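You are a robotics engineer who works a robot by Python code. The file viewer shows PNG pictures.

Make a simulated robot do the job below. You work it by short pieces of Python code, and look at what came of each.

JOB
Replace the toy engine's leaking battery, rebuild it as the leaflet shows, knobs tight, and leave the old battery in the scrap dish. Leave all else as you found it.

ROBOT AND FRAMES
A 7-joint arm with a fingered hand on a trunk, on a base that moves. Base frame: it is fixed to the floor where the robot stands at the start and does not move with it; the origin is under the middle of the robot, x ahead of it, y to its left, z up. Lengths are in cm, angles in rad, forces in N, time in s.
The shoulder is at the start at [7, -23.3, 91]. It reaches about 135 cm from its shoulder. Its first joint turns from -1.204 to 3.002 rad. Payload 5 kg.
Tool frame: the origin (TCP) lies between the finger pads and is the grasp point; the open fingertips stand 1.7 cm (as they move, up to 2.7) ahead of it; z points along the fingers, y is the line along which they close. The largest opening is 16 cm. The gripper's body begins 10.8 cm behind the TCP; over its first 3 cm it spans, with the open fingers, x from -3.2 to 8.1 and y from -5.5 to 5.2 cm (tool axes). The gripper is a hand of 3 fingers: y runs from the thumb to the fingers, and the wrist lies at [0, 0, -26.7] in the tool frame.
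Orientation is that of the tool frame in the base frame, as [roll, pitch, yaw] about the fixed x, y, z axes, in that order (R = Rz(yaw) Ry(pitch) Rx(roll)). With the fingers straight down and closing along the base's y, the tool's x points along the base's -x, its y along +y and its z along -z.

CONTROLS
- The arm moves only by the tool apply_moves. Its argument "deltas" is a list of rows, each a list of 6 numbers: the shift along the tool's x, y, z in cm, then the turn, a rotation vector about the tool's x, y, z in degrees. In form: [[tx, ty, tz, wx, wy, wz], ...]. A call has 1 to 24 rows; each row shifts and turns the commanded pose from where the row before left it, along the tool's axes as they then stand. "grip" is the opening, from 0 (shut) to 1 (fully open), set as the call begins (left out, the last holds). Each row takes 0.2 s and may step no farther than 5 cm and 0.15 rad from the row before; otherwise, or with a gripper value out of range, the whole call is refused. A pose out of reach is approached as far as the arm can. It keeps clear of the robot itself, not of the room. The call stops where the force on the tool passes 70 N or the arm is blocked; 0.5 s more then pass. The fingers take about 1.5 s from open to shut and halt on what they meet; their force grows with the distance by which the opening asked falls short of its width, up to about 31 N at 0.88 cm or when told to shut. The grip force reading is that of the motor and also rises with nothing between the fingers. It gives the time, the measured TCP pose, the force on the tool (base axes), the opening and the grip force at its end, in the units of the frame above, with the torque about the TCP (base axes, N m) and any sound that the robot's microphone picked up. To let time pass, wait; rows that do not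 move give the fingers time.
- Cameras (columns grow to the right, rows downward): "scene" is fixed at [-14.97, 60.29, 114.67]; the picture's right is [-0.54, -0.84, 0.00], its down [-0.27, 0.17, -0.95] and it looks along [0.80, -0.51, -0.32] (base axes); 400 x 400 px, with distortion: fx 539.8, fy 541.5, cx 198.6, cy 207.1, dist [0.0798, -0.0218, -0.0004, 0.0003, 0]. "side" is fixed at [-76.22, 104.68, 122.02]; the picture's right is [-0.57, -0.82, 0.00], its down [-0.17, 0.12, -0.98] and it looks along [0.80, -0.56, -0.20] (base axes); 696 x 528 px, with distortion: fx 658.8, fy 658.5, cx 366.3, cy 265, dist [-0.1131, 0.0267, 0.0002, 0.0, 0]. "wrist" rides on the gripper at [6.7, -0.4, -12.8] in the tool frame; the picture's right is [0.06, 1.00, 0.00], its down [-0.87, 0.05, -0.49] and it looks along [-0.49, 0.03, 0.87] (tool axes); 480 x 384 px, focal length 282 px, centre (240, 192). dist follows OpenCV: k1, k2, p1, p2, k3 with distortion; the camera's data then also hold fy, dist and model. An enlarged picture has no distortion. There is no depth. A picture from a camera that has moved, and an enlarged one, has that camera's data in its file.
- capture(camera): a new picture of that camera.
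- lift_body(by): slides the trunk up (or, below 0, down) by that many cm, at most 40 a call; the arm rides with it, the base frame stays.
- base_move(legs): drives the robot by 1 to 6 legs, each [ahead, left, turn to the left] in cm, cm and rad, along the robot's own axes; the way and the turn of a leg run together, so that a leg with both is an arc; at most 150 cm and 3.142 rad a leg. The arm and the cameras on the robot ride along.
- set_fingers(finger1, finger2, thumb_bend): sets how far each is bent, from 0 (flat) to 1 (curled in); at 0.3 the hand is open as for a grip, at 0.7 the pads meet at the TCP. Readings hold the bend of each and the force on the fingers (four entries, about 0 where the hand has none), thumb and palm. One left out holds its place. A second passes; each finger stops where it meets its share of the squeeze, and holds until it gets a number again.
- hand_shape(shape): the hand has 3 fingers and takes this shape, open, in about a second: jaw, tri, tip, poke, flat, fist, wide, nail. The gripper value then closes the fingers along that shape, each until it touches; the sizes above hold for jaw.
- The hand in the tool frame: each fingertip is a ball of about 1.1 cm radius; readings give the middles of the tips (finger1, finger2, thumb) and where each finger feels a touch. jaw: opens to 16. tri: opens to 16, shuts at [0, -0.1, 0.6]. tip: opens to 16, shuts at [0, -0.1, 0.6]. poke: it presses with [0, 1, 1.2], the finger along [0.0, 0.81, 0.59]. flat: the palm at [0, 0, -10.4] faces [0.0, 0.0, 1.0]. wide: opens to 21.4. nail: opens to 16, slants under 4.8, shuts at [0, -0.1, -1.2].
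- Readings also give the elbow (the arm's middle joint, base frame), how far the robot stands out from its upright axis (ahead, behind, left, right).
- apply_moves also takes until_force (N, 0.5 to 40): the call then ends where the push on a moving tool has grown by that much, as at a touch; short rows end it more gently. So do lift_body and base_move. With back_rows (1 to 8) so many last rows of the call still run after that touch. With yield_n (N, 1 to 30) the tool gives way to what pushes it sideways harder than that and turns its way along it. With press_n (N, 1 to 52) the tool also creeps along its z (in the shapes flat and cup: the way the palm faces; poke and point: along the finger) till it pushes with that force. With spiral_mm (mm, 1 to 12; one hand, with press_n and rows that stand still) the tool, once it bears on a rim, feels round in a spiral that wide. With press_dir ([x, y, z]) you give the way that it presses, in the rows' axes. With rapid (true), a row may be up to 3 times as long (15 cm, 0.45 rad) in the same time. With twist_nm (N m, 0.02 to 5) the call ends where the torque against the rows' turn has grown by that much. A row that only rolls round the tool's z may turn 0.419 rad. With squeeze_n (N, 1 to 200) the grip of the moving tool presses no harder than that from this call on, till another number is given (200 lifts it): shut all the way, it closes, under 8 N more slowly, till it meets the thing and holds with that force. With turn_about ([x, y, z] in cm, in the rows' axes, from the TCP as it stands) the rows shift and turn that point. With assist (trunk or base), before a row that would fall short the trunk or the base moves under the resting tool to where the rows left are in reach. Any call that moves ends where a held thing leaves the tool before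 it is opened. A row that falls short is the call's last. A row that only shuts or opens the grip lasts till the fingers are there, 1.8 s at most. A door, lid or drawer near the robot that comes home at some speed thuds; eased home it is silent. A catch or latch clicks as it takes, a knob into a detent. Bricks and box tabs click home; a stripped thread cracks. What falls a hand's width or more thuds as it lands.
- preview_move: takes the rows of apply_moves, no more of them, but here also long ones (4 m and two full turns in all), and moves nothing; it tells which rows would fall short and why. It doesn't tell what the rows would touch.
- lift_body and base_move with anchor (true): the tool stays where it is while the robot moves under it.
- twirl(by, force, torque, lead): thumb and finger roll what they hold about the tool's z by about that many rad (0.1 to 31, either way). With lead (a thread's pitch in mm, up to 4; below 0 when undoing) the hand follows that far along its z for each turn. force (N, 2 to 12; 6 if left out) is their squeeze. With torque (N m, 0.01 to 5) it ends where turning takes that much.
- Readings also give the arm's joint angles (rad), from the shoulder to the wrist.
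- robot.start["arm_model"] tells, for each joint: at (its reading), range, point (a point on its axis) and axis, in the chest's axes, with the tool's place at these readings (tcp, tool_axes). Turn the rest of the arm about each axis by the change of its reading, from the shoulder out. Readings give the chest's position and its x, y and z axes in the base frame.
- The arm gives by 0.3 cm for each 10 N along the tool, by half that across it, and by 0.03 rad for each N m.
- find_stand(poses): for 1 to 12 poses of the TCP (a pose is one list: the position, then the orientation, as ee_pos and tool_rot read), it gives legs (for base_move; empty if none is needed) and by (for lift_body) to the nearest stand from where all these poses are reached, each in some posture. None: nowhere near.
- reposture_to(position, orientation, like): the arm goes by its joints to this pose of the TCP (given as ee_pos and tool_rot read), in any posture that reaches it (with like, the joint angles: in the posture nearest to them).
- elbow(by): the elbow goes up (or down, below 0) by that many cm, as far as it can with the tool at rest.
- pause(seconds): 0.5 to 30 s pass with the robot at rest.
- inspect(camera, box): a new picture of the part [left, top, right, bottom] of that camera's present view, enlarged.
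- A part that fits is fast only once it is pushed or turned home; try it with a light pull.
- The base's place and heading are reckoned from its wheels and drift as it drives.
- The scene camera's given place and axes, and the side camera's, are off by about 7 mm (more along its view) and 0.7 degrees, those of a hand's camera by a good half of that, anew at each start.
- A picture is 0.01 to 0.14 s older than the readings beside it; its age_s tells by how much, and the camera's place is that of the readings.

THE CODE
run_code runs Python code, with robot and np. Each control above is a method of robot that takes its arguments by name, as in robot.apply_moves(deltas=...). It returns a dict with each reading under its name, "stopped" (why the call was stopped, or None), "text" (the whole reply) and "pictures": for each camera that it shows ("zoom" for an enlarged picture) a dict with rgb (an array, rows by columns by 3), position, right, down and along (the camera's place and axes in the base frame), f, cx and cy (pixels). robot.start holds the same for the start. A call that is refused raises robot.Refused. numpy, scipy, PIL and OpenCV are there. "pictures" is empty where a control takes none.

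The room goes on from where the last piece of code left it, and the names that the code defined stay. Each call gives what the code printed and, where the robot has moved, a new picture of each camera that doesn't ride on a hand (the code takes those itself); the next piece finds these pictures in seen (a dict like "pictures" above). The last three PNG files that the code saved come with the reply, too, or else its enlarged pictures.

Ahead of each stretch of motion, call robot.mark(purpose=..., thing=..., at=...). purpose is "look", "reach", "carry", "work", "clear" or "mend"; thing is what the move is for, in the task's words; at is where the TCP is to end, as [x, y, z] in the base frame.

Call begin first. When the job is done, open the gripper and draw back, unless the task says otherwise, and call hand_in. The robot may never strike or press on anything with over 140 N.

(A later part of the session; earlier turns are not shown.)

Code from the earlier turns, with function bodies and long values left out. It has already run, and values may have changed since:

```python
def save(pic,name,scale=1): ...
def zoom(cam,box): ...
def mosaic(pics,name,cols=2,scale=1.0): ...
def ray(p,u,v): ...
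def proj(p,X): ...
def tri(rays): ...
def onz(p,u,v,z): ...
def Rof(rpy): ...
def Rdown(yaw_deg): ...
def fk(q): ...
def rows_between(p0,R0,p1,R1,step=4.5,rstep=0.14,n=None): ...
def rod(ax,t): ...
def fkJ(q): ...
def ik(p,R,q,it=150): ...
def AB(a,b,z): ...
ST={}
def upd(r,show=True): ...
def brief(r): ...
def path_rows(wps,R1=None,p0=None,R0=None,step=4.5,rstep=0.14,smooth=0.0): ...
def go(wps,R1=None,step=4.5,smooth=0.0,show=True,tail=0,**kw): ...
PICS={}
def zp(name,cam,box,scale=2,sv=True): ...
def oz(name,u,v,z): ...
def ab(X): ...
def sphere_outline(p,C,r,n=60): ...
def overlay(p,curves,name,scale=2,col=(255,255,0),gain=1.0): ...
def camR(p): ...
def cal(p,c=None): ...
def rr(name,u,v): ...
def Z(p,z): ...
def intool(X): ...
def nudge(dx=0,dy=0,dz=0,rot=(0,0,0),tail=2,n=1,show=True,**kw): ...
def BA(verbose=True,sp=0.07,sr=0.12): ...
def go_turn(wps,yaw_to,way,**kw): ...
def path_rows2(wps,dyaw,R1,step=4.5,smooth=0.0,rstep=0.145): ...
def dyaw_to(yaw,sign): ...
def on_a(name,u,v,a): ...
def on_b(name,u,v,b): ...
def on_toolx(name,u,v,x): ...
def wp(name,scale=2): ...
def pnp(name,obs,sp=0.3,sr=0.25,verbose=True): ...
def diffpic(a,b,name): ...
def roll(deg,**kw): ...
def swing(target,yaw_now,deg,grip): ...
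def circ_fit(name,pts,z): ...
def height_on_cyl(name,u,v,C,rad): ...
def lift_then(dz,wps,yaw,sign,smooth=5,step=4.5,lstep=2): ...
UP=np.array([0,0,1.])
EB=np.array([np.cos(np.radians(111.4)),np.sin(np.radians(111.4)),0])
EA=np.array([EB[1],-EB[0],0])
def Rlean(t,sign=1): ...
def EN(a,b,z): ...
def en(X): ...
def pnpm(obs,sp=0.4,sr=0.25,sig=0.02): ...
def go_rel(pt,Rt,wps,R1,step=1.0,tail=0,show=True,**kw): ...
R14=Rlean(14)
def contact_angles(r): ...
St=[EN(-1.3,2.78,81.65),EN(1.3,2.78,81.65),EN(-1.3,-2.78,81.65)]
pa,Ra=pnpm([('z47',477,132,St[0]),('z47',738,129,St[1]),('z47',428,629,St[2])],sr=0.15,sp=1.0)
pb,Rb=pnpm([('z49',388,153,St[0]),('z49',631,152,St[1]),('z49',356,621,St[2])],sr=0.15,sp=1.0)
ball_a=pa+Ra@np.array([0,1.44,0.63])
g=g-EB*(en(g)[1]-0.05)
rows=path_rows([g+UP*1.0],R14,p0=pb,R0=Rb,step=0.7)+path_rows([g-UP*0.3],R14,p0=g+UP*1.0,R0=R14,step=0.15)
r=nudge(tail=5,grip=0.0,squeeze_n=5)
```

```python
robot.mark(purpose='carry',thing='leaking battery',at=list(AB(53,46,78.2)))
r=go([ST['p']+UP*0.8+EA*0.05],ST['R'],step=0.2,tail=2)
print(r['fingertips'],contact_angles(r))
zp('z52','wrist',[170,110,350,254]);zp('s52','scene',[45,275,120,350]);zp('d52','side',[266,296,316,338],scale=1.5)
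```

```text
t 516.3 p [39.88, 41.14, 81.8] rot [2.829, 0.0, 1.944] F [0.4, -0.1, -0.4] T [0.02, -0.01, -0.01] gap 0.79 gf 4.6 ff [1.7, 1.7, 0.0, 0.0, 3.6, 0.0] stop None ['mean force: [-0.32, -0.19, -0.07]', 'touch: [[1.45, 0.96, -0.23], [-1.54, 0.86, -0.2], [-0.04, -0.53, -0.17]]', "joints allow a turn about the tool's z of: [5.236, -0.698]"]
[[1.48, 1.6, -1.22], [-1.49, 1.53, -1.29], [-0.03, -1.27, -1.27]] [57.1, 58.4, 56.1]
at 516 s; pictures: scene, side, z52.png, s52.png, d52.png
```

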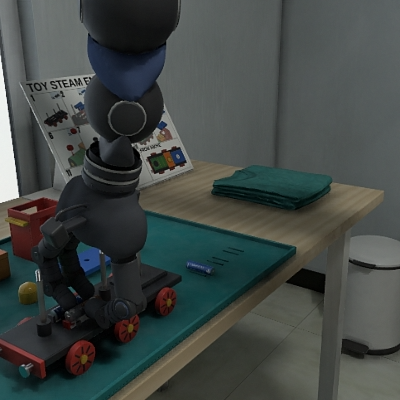

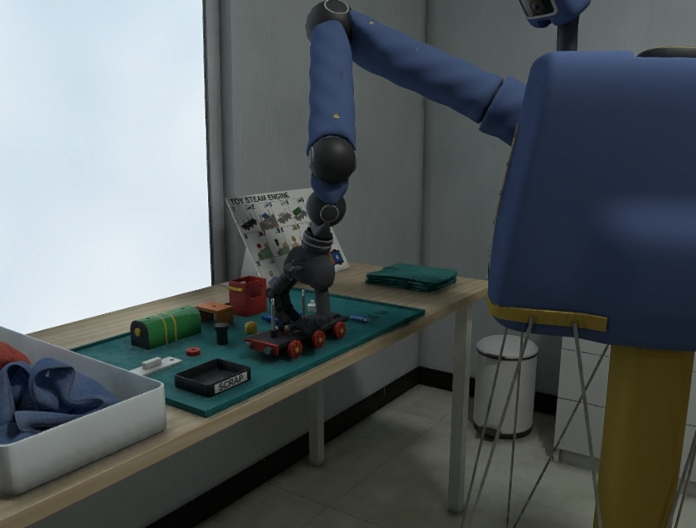

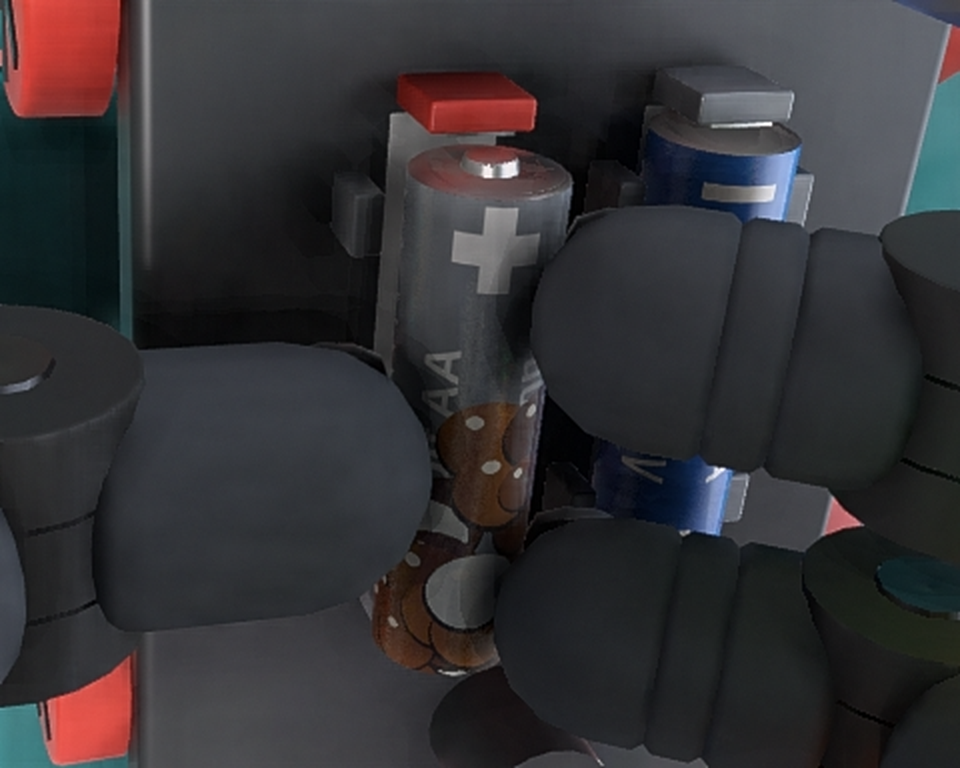

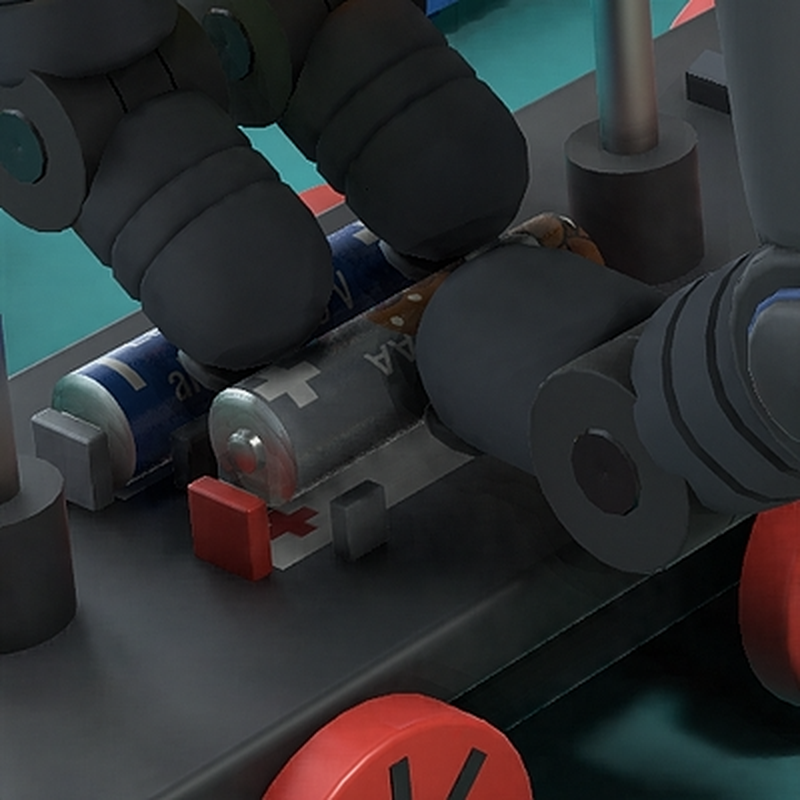

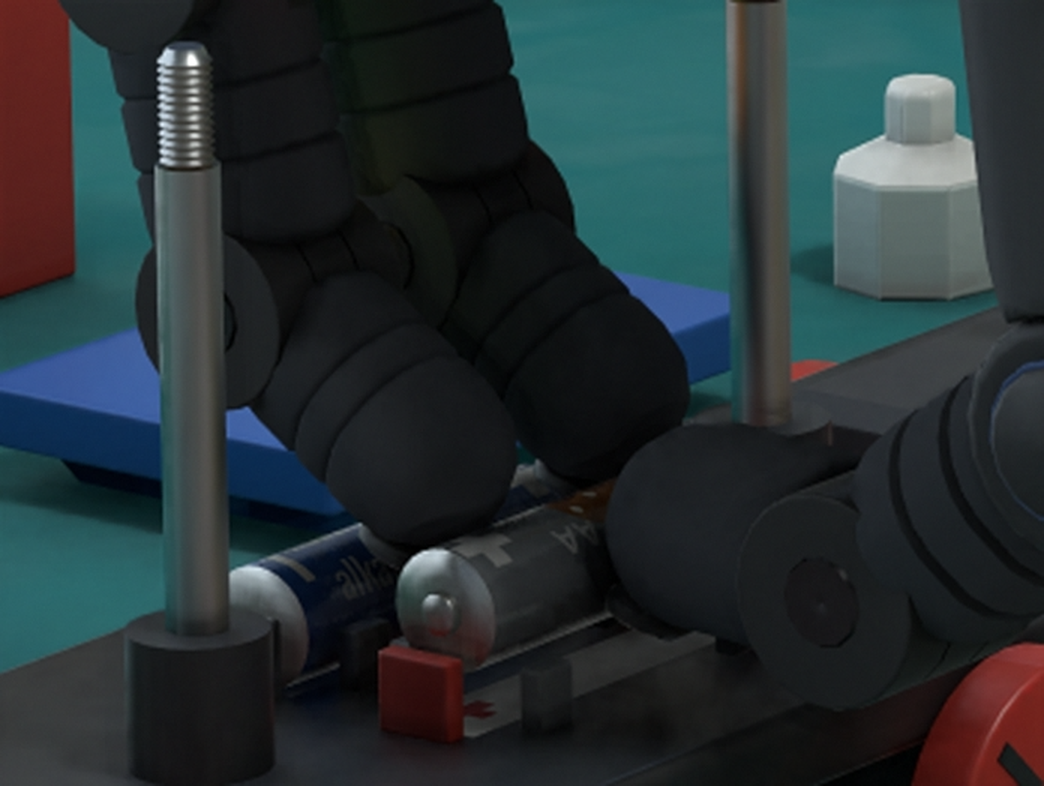

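```python
OLD=dict(p=ST['p'].copy(),R=ST['R'].copy())
zp('dish','side',[160,335,270,415],scale=1.3)
for k,a,b in [('rear far',(416,458),(1386-904,205)),('rear near',(570,466),(1646-904,271)),('front near',(549,594),(1310-904,418)),('front far',(416,590),(1031-904,338))]:
    X,e=tri([rr('w30',*a),rr('dish',*b)]);print(k,ab(X),np.round(e,2))
r=go([ST['p']+UP*9.3],ST['R'],step=0.9,tail=1)
print(r['fingertips'])
zp('z53','wrist',[170,110,350,254]);zp('s53','scene',[30,265,130,365])
```

```text
rear far [57.18 40.94 79.  ] [0.16 0.16]
rear near [48.6  40.99 79.11] [0.01 0.01]
front near [48.52 51.44 79.05] [0.02 0.02]
front far [57.17 51.58 79.04] [0.11 0.11]
t 518.9 p [39.88, 41.07, 91.01] rot [2.828, 0.0, 1.946] F [-0.5, -0.3, -0.4] T [0.03, 0.0, 0.02] gap 0.79 gf 4.8 ff [1.7, 1.8, 0.1, 0.0, 3.6, 0.0] stop None ['touch: [[1.6, 0.91, -0.19], [-1.45, 0.83, -0.16], [0.06, -0.46, -0.25]]', "joints allow a turn about the tool's z of: [5.236, -0.698]"]
[[1.48, 1.6, -1.22], [-1.49, 1.53, -1.29], [-0.03, -1.27, -1.27]]
at 519 s; pictures: scene, side, dish.png, z53.png, s53.png
```

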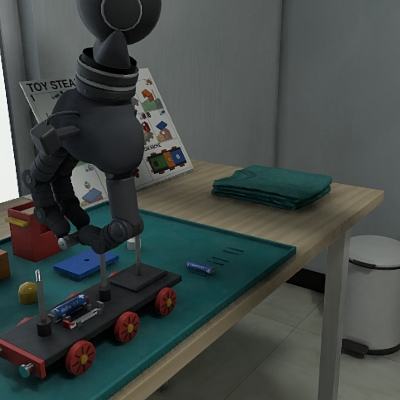

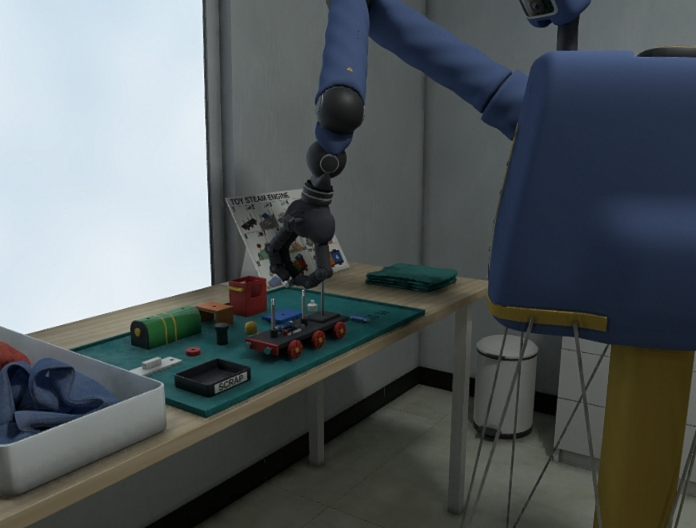

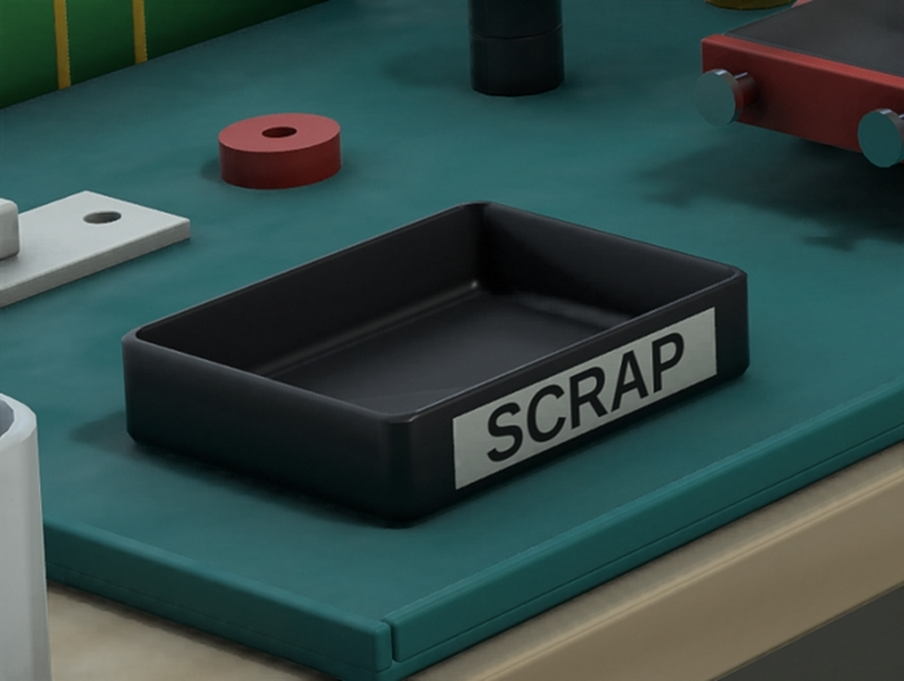

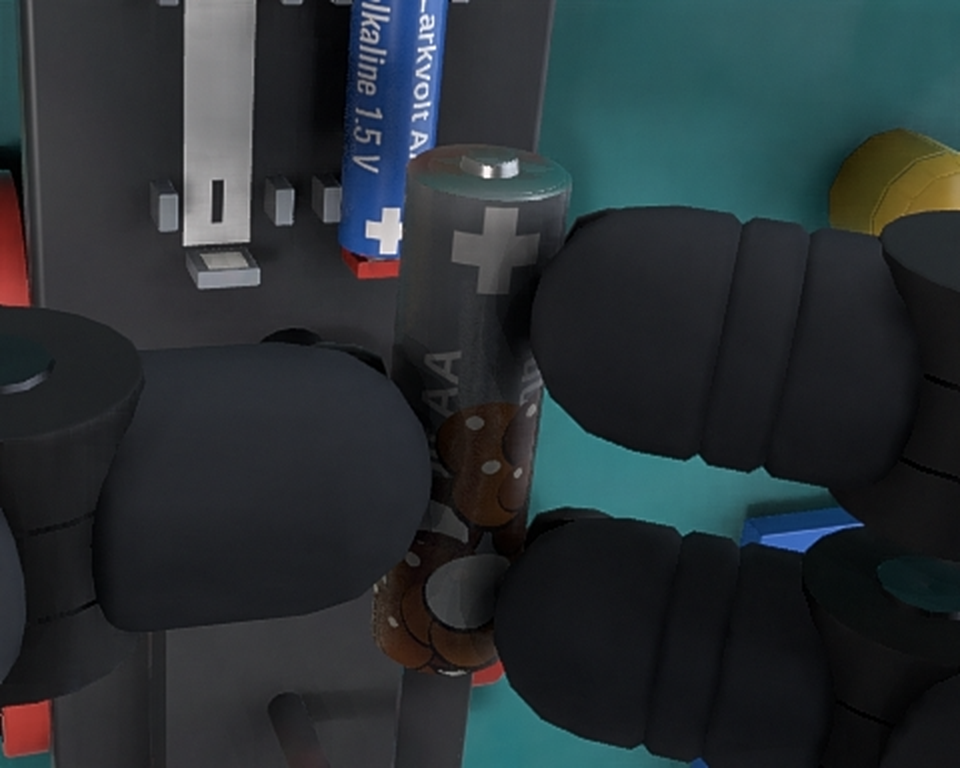

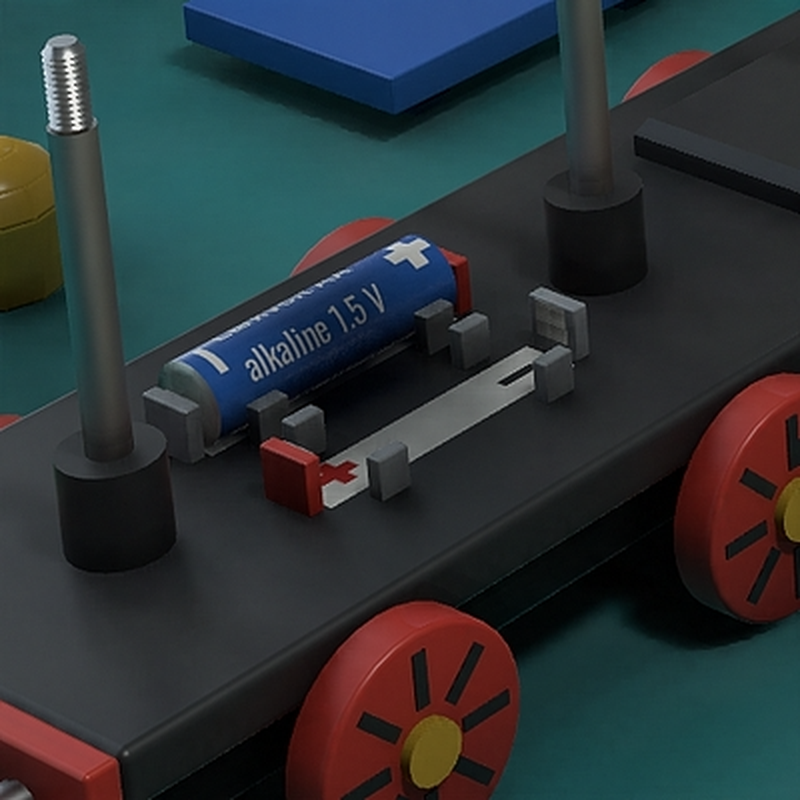

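```python
DISH=AB(52.85,46.2,0);R111=Rdown(111.4)
r=go([Z(AB(52.6,40,0),91),Z(DISH,86),Z(DISH,81.0)],R111,smooth=5,step=1.9,tail=1)
assert not r['stopped']
r=go([Z(DISH,78.9)],R111,step=0.4,until_force=1.5)
print(r['joint angles'])
wp('w54');zp('d54','side',[160,320,270,415],scale=1.3)
```

```text
t 523.1 p [32.29, 62.56, 80.86] rot [3.139, 0.002, 1.942] F [-0.4, -0.1, 0.3] T [-0.01, -0.01, 0.03] gap 0.79 gf 4.7 ff [1.7, 1.8, 0.1, 0.0, 3.5, 0.0] stop None ['touch: [[1.53, 0.84, -0.21], [-1.49, 0.9, -0.1], [-0.02, -0.5, -0.2]]', "joints allow a turn about the tool's z of: [5.76, -0.524]"]
t 524.5 p [32.2, 62.26, 78.93] rot [3.139, 0.002, 1.942] F [0.2, 0.3, -0.2] T [0.0, -0.05, -0.03] gap 0.79 gf 5.2 ff [1.8, 1.8, 0.0, 0.1, 3.6, 0.0] stop None ['touch: [[1.51, 0.89, -0.16], [-1.48, 0.9, -0.29], [-0.01, -0.5, -0.22]]', "joints allow a turn about the tool's z of: [5.76, -0.524]"]
[1.909, -0.244, -2.098, 1.59, -0.958, 0.311, -2.594]
at 525 s; pictures: scene, side, w54.png, d54.png
```

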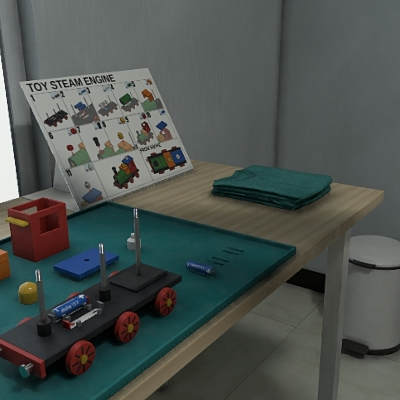

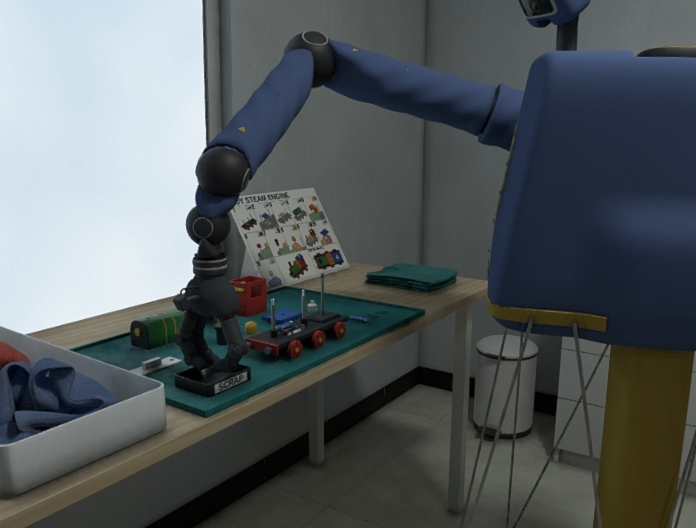

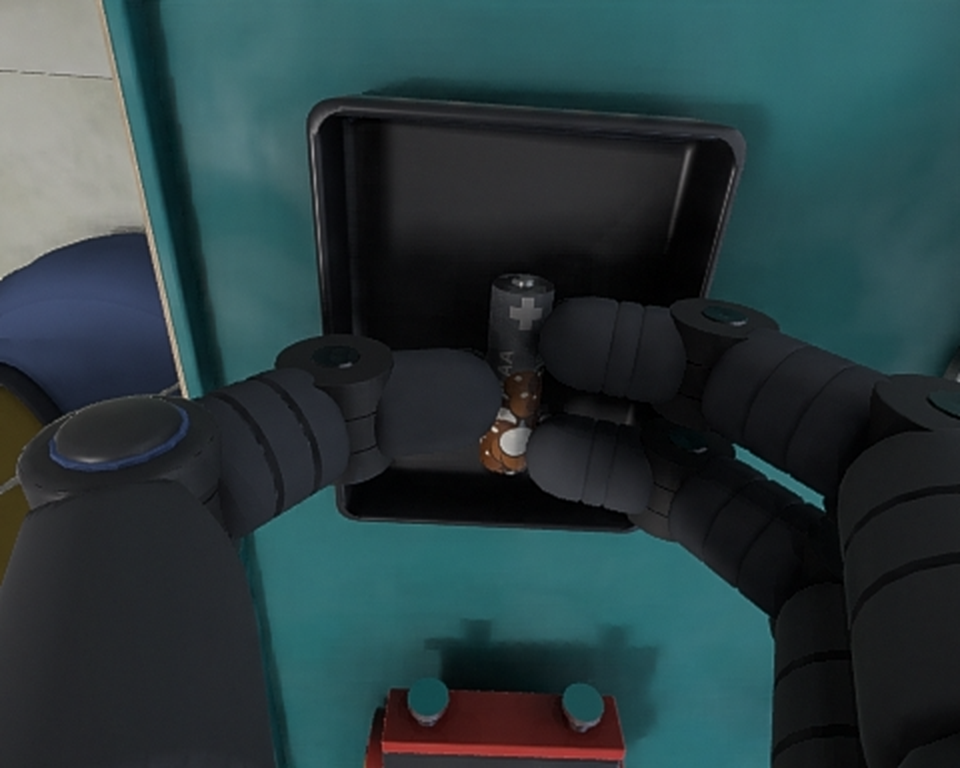

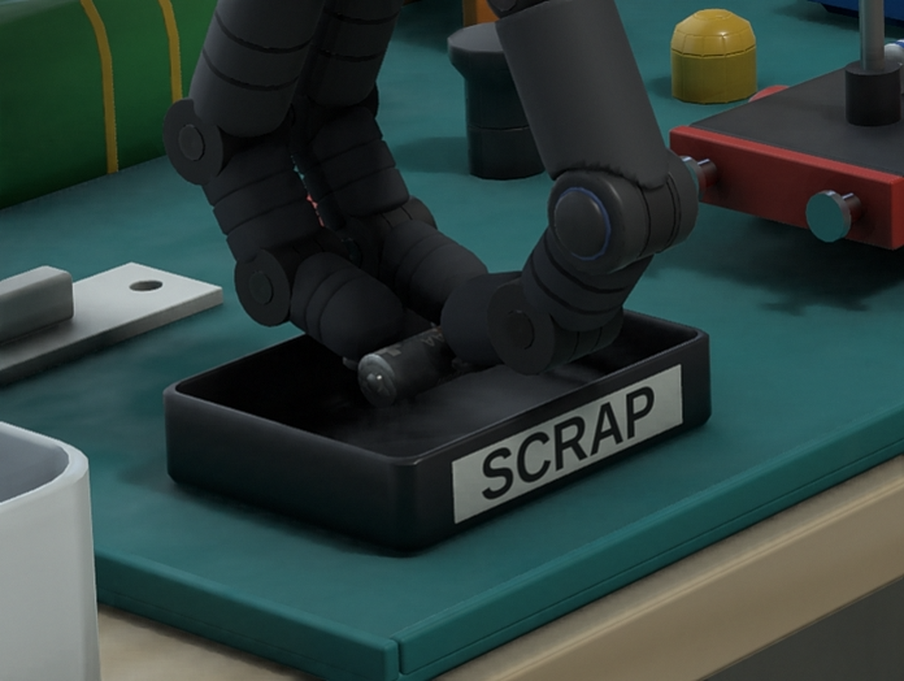

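```python
r=go([ST['p']-UP*0.6],ST['R'],step=0.2,until_force=1.5)
robot.mark(purpose='clear',thing='leaking battery',at=list(Z(ST['p'],88)))
nudge(tail=2,grip=0.11)
wp('w55')
NB=AB(52.6,-1.55,0);R21=Rdown(21.6)
robot.mark(purpose='reach',thing='new battery',at=list(Z(NB,77)))
rows=lift_then(3.0,[Z(ST['p'],92),AB(53,32,94.5),AB(53,4,94.5),Z(NB,90),Z(NB,83)],21.6,-1,smooth=5,step=4.4,lstep=1.5)
print(len(rows))
upd(robot.apply_moves(deltas=rows+[[0]*6]*2,grip=0.15))
print(ST['r']['joint angles'],ST['r']['fingertips'])
wp('w56');zp('z56','wrist',[170,80,350,224])
```

```text
t 526.0 p [32.07, 62.26, 78.27] rot [3.14, 0.0, 1.942] F [0.0, 0.3, -0.1] T [0.01, -0.01, 0.0] gap 0.79 gf 4.9 ff [2.0, 2.1, 0.0, 0.0, 4.3, 0.0] stop stopped in row 3: the force on the tool changed by as much as was asked; the commanded pose now lies on the row's line, as far along as the tool got ['touch: [[1.47, 0.86, -0.25], [-1.47, 0.91, -0.13], [0.03, -0.5, -0.16]]', "joints allow a turn about the tool's z of: [5.76, -0.524]", "stopped in row 3: the force on the tool changed by as much as was asked; the commanded pose now lies on the row's line, as far along as the tool got"]
t 527.6 p [32.11, 62.23, 78.3] rot [-3.139, 0.0, 1.94] F [1.4, 0.5, 4.2] T [-0.04, 0.14, -0.03] gap 1.89 gf 0.0 ff [0.1, 0.1, 0.0, 0.1, 4.1, 0.0] stop None ['mean force: [0.45, 0.25, 2.8]', 'touch: [-, -, [0.0, -4.36, -0.7]]', "joints allow a turn about the tool's z of: [5.76, -0.524]"]
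18
t 532.8 p [49.74, 18.04, 82.9] rot [-3.137, -0.002, 0.382] F [-0.2, -0.1, -0.5] T [0.03, 0.0, -0.02] gap 2.51 gf 0.1 ff [0.1, 0.0, 0.0, 0.0, 0.1, 0.0] stop None ['mean force: [-0.17, 0.11, -0.17]', "joints allow a turn about the tool's z of: [4.189, -1.745]"]
[1.944, 0.635, -2.087, 2.416, -1.161, -0.016, -1.178] [[1.46, 2.22, -1.16], [-1.48, 2.14, -1.2], [-0.03, -2.42, -1.22]]
at 533 s; pictures: scene, side, w55.png, w56.png, z56.png
```

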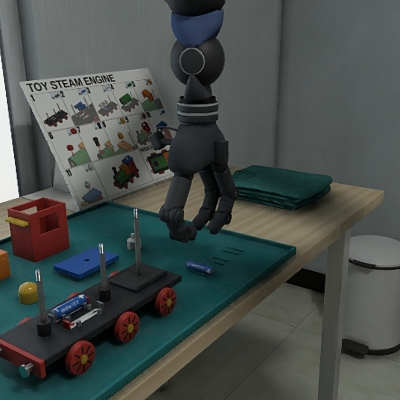

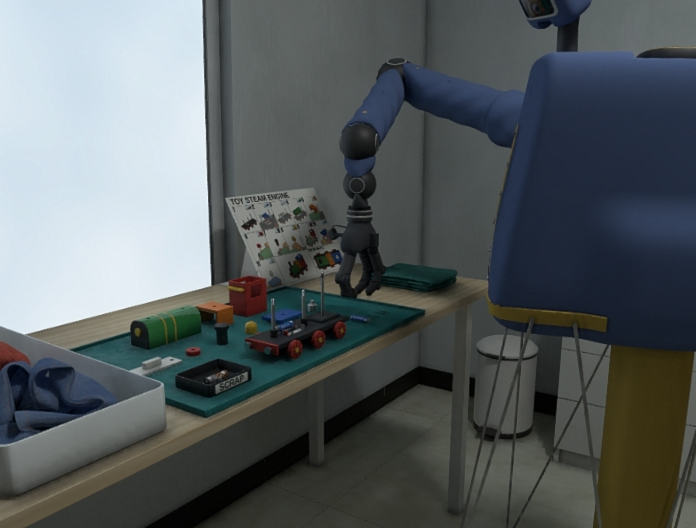

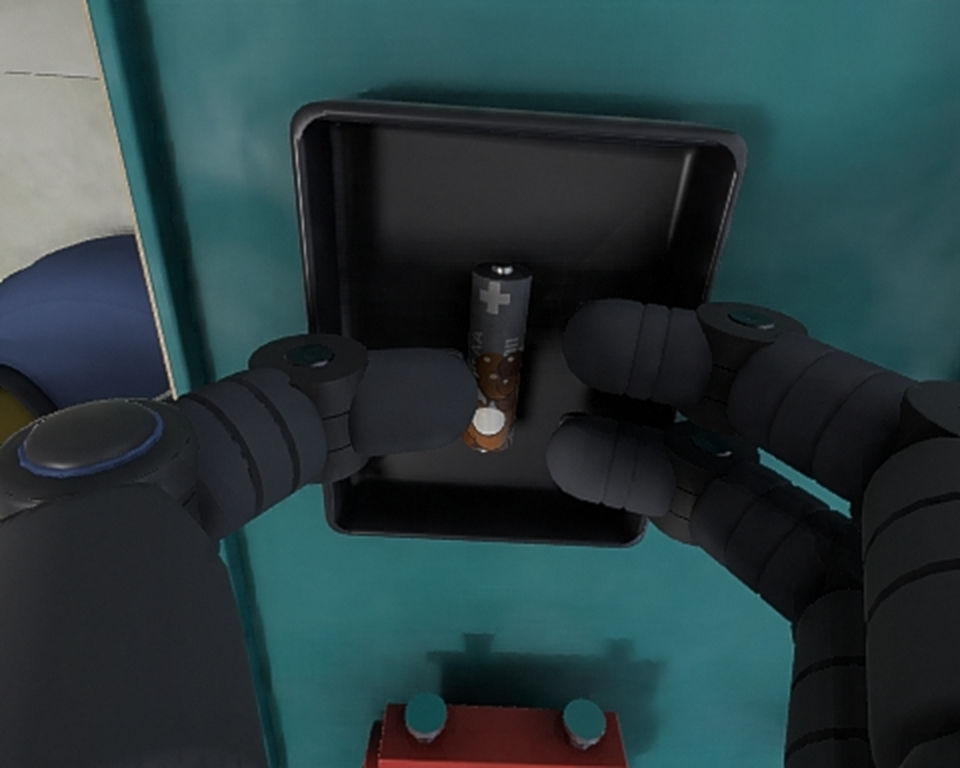

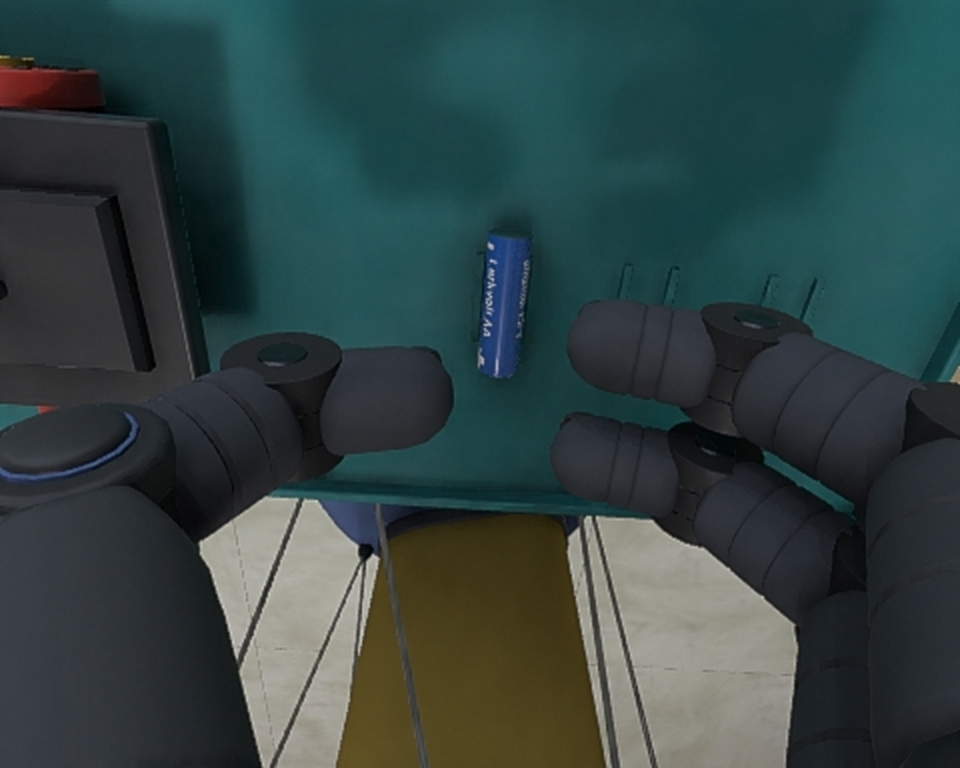

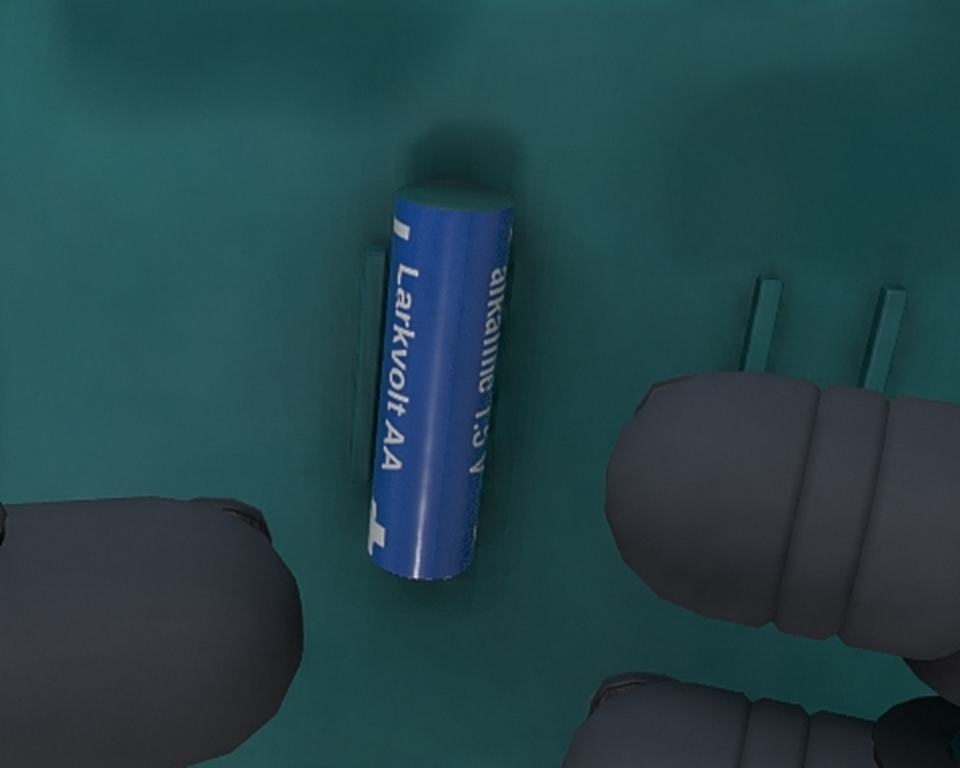

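```python
q=[oz('z56',*u,77.45) for u in [(398,194),(514,200),(366,556),(472,564)]]
m=(q[0]+q[1])/2;pl=(q[2]+q[3])/2;print(ab(m),ab(pl),np.linalg.norm(m-pl),np.linalg.norm(q[0]-q[1]))
ax=(m-pl)/np.linalg.norm(m-pl);c=(m+pl)/2-ax*0.07;yawb=np.degrees(np.arctan2(ax[1],ax[0]));print(yawb,intool(c))
print('ribs',[intool(oz('z56',*u,76.95)) for u in [(366,249),(385,250),(759,279),(782,281),(882,287),(906,289)]])
Rb=Rdown(yawb)
g=Z(c,77.0)-Rb@np.array([0,-0.08,0])
rows=path_rows([g+UP*1.6],Rb,step=1.2)
r=upd(robot.apply_moves(deltas=rows+[[0]*6]*2,grip=0.085))
print(r['fingertips'])
zp('z57','wrist',[170,110,350,254]);zp('s57','scene',[170,230,235,295])
```

```text
[55.01 -1.69 77.45] [50.12 -1.67 77.45] 4.889740205527987 1.3860628959507026
21.390149803361155 [-0.4   0.17  5.45]
ribs [array([ 1.27, -0.84,  5.96]), array([ 1.28, -0.6 ,  5.96]), array([1.23, 4.12, 5.93]), array([1.22, 4.41, 5.93]), array([1.23, 5.68, 5.93]), array([1.22, 5.99, 5.93])]
t 534.1 p [49.33, 17.75, 78.66] rot [3.137, -0.002, 0.374] F [0.0, -0.4, -0.3] T [0.02, 0.01, 0.01] gap 1.35 gf 0.0 ff [0.1, 0.1, 0.1, 0.0, 0.0, 0.0] stop None ['mean force: [-0.56, 0.33, -0.22]', "joints allow a turn about the tool's z of: [4.189, -1.745]"]
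[[1.42, 1.74, -1.2], [-1.48, 1.74, -1.21], [0.04, -1.88, -1.31]]
at 534 s; pictures: scene, side, z57.png, s57.png
```

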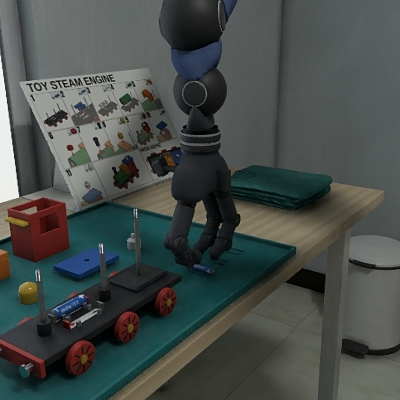

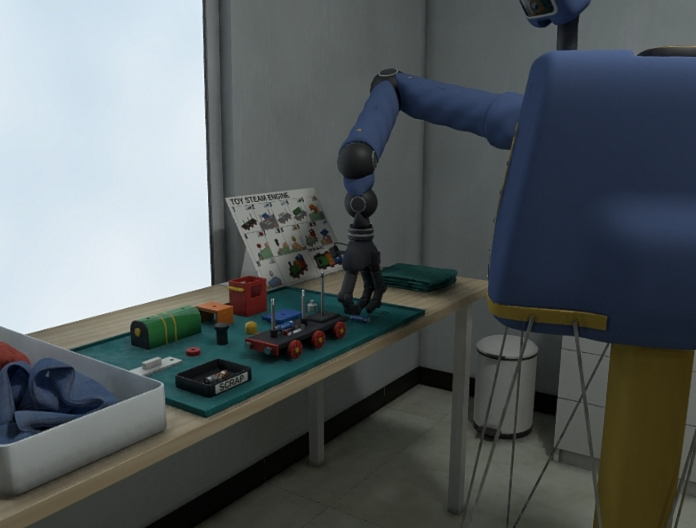

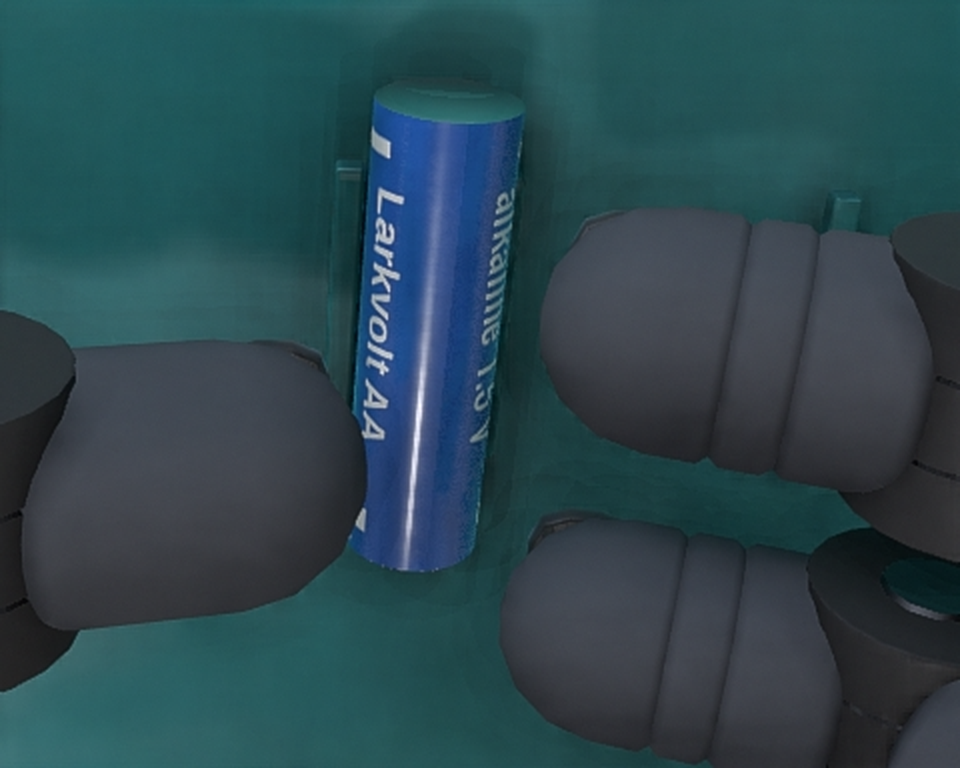

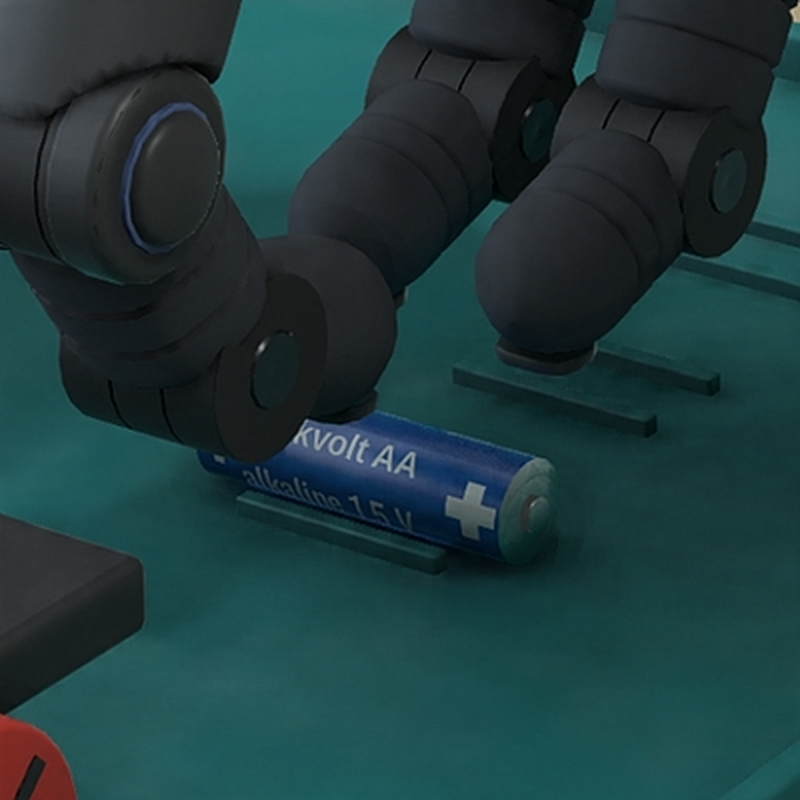

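```python
q=[oz('z57',*u,77.45) for u in [(374,98),(524,104),(352,543),(473,551)]]
m=(q[0]+q[1])/2;pl=(q[2]+q[3])/2;c=intool((m+pl)/2);print(c,np.linalg.norm(m-pl),intool(m),intool(pl))
rows=[[c[0]-0.08,c[1]+0.05,0.5,0,0,0]]+[[0,0,0.25,0,0,0]]*8+[[0,0,-0.3,0,0,0]]
r=upd(robot.apply_moves(deltas=rows,until_force=2.0,back_rows=1))
zp('s58','scene',[170,230,235,295])
r=nudge(tail=5,grip=0.0,squeeze_n=5)
print(r['fingertips'])
zp('z59','wrist',[170,110,350,254]);zp('s59','scene',[170,230,235,295])
```

```text
[ 0.17 -0.09  1.21] 4.965921873019824 [ 2.66 -0.11  1.21] [-2.31 -0.06  1.21]
t 537.1 p [49.41, 17.7, 76.95] rot [3.137, -0.002, 0.374] F [-0.3, 0.7, 0.9] T [0.03, -0.07, 0.05] gap 1.39 gf 0.1 ff [0.0, 0.0, 0.1, 0.0, 0.0, 0.1] stop None ["joints allow a turn about the tool's z of: [4.189, -1.745]", 'a touch in row 9; it went on from row 10']
t 538.8 p [49.41, 17.71, 76.98] rot [3.137, -0.002, 0.374] F [0.3, 0.4, 1.4] T [-0.02, 0.0, -0.02] gap 0.74 gf 5.1 ff [1.8, 1.9, 0.1, 0.0, 4.0, 0.0] stop None ['mean force: [0.06, 0.1, 0.54]', 'touch: [[1.6, 0.6, -0.41], [-1.43, 0.58, -0.49], [-0.05, -0.82, -0.51]]', "joints allow a turn about the tool's z of: [4.189, -1.745]"]
[[1.4, 1.29, -1.14], [-1.42, 1.38, -1.21], [0.05, -1.61, -1.41]]
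at 539 s; pictures: scene, side, s58.png, z59.png, s59.png
```

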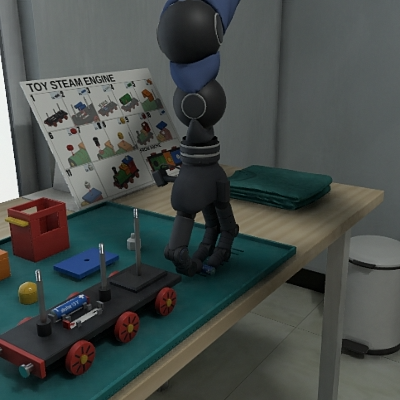

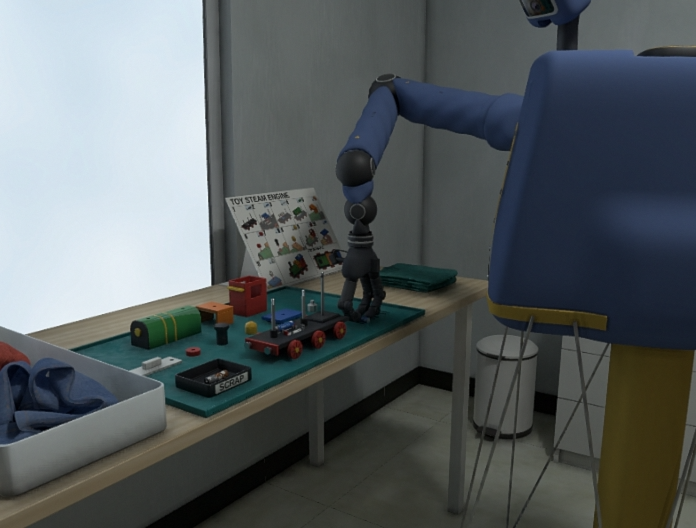

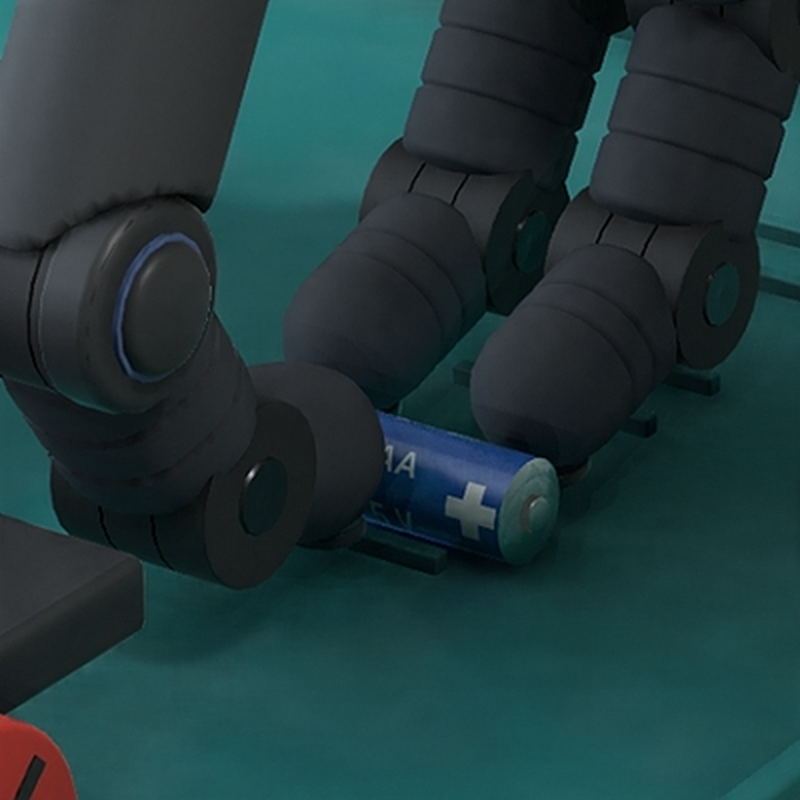

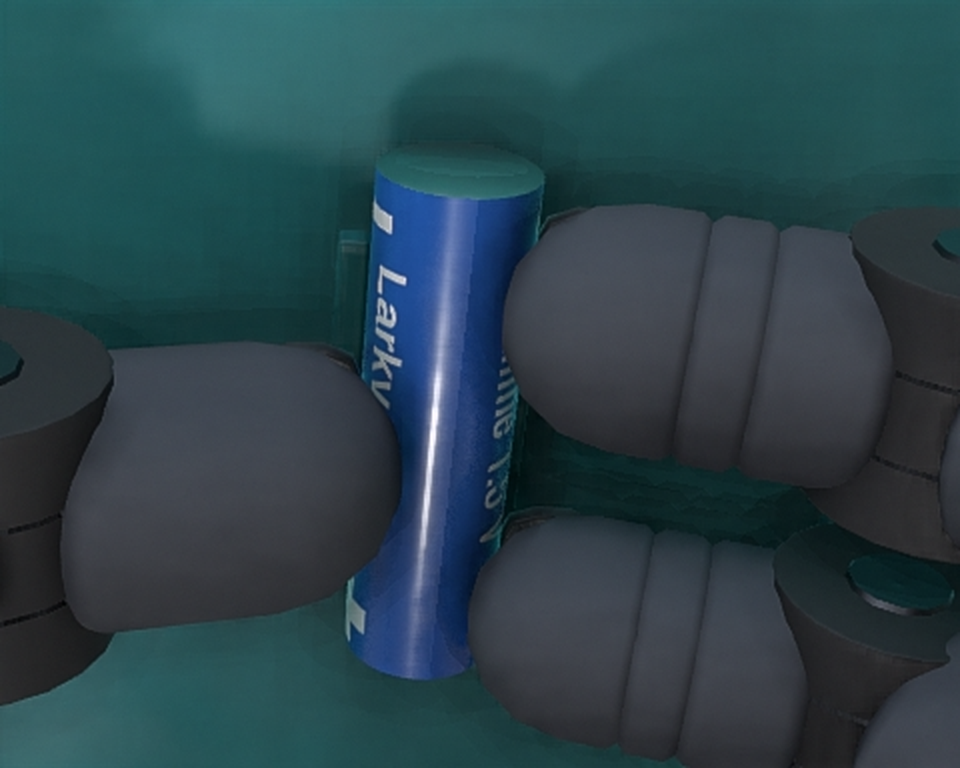

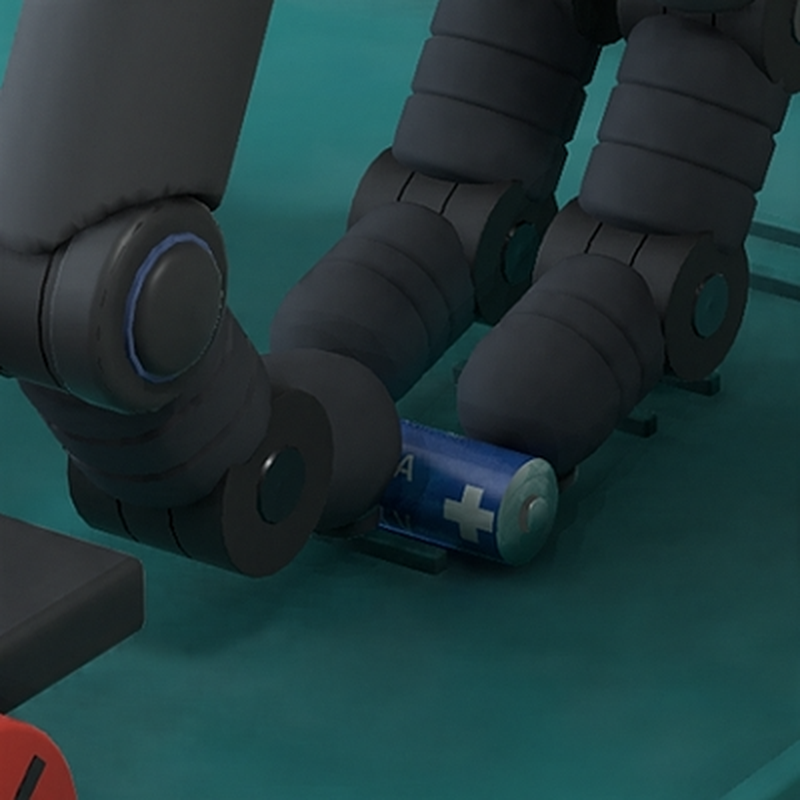

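```python
robot.mark(purpose='carry',thing='new battery',at=list(EN(-1.3,0,81.5)))
r=go([ST['p']+UP*2.4],ST['R'],step=0.8)
assert r['finger_gap']>0.5 and not r['stopped']
R8=Rlean(8,-1)
rows=path_rows2([Z(ST['p'],92),EN(-1.4,-14,94.5),EN(-1.4,-3,94),EN(-1.4,0,91.5)],dyaw_to(291.4,-1),R8,smooth=4,step=2.8)
rows+=path_rows([EN(-1.4,0,84.5)],R8,p0=EN(-1.4,0,91.5),R0=R8,step=1.5)
print(len(rows))
r=upd(robot.apply_moves(deltas=rows+[[0]*6]*2))
print(r['fingertips'],r['joint angles'],en(ST['p']))
wp('w60');zp('z60','wrist',[170,90,370,250]);zp('s60','scene',[45,265,130,350])
```

```text
t 539.8 p [49.39, 17.63, 79.33] rot [3.138, -0.003, 0.374] F [-0.3, -0.1, -0.8] T [0.01, -0.04, -0.01] gap 0.73 gf 4.6 ff [1.7, 2.0, 0.0, 0.0, 3.6, 0.0] stop None ['touch: [[1.67, 0.6, -0.46], [-1.46, 0.6, -0.48], [0.01, -0.68, -0.51]]', "joints allow a turn about the tool's z of: [4.189, -1.745]"]
19
t 544.0 p [40.25, 41.16, 84.53] rot [-3.003, 0.004, -1.199] F [-0.2, 0.7, 0.0] T [0.0, 0.0, 0.02] gap 0.71 gf 4.2 ff [1.6, 2.0, 0.0, 0.0, 3.3, 0.1] stop None ['mean force: [0.53, 0.16, -0.65]', 'touch: [[1.56, 0.58, -0.51], [-1.35, 0.61, -0.55], [-0.06, -0.7, -0.49]]', "joints allow a turn about the tool's z of: [2.269, -3.665]"]
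[[1.4, 1.29, -1.14], [-1.42, 1.38, -1.21], [0.05, -1.61, -1.41]] [1.911, 0.134, -1.95, 2.129, -1.201, 0.003, 0.654] [-1.22 -0.05 84.53]
at 544 s; pictures: scene, side, w60.png, z60.png, s60.png
```

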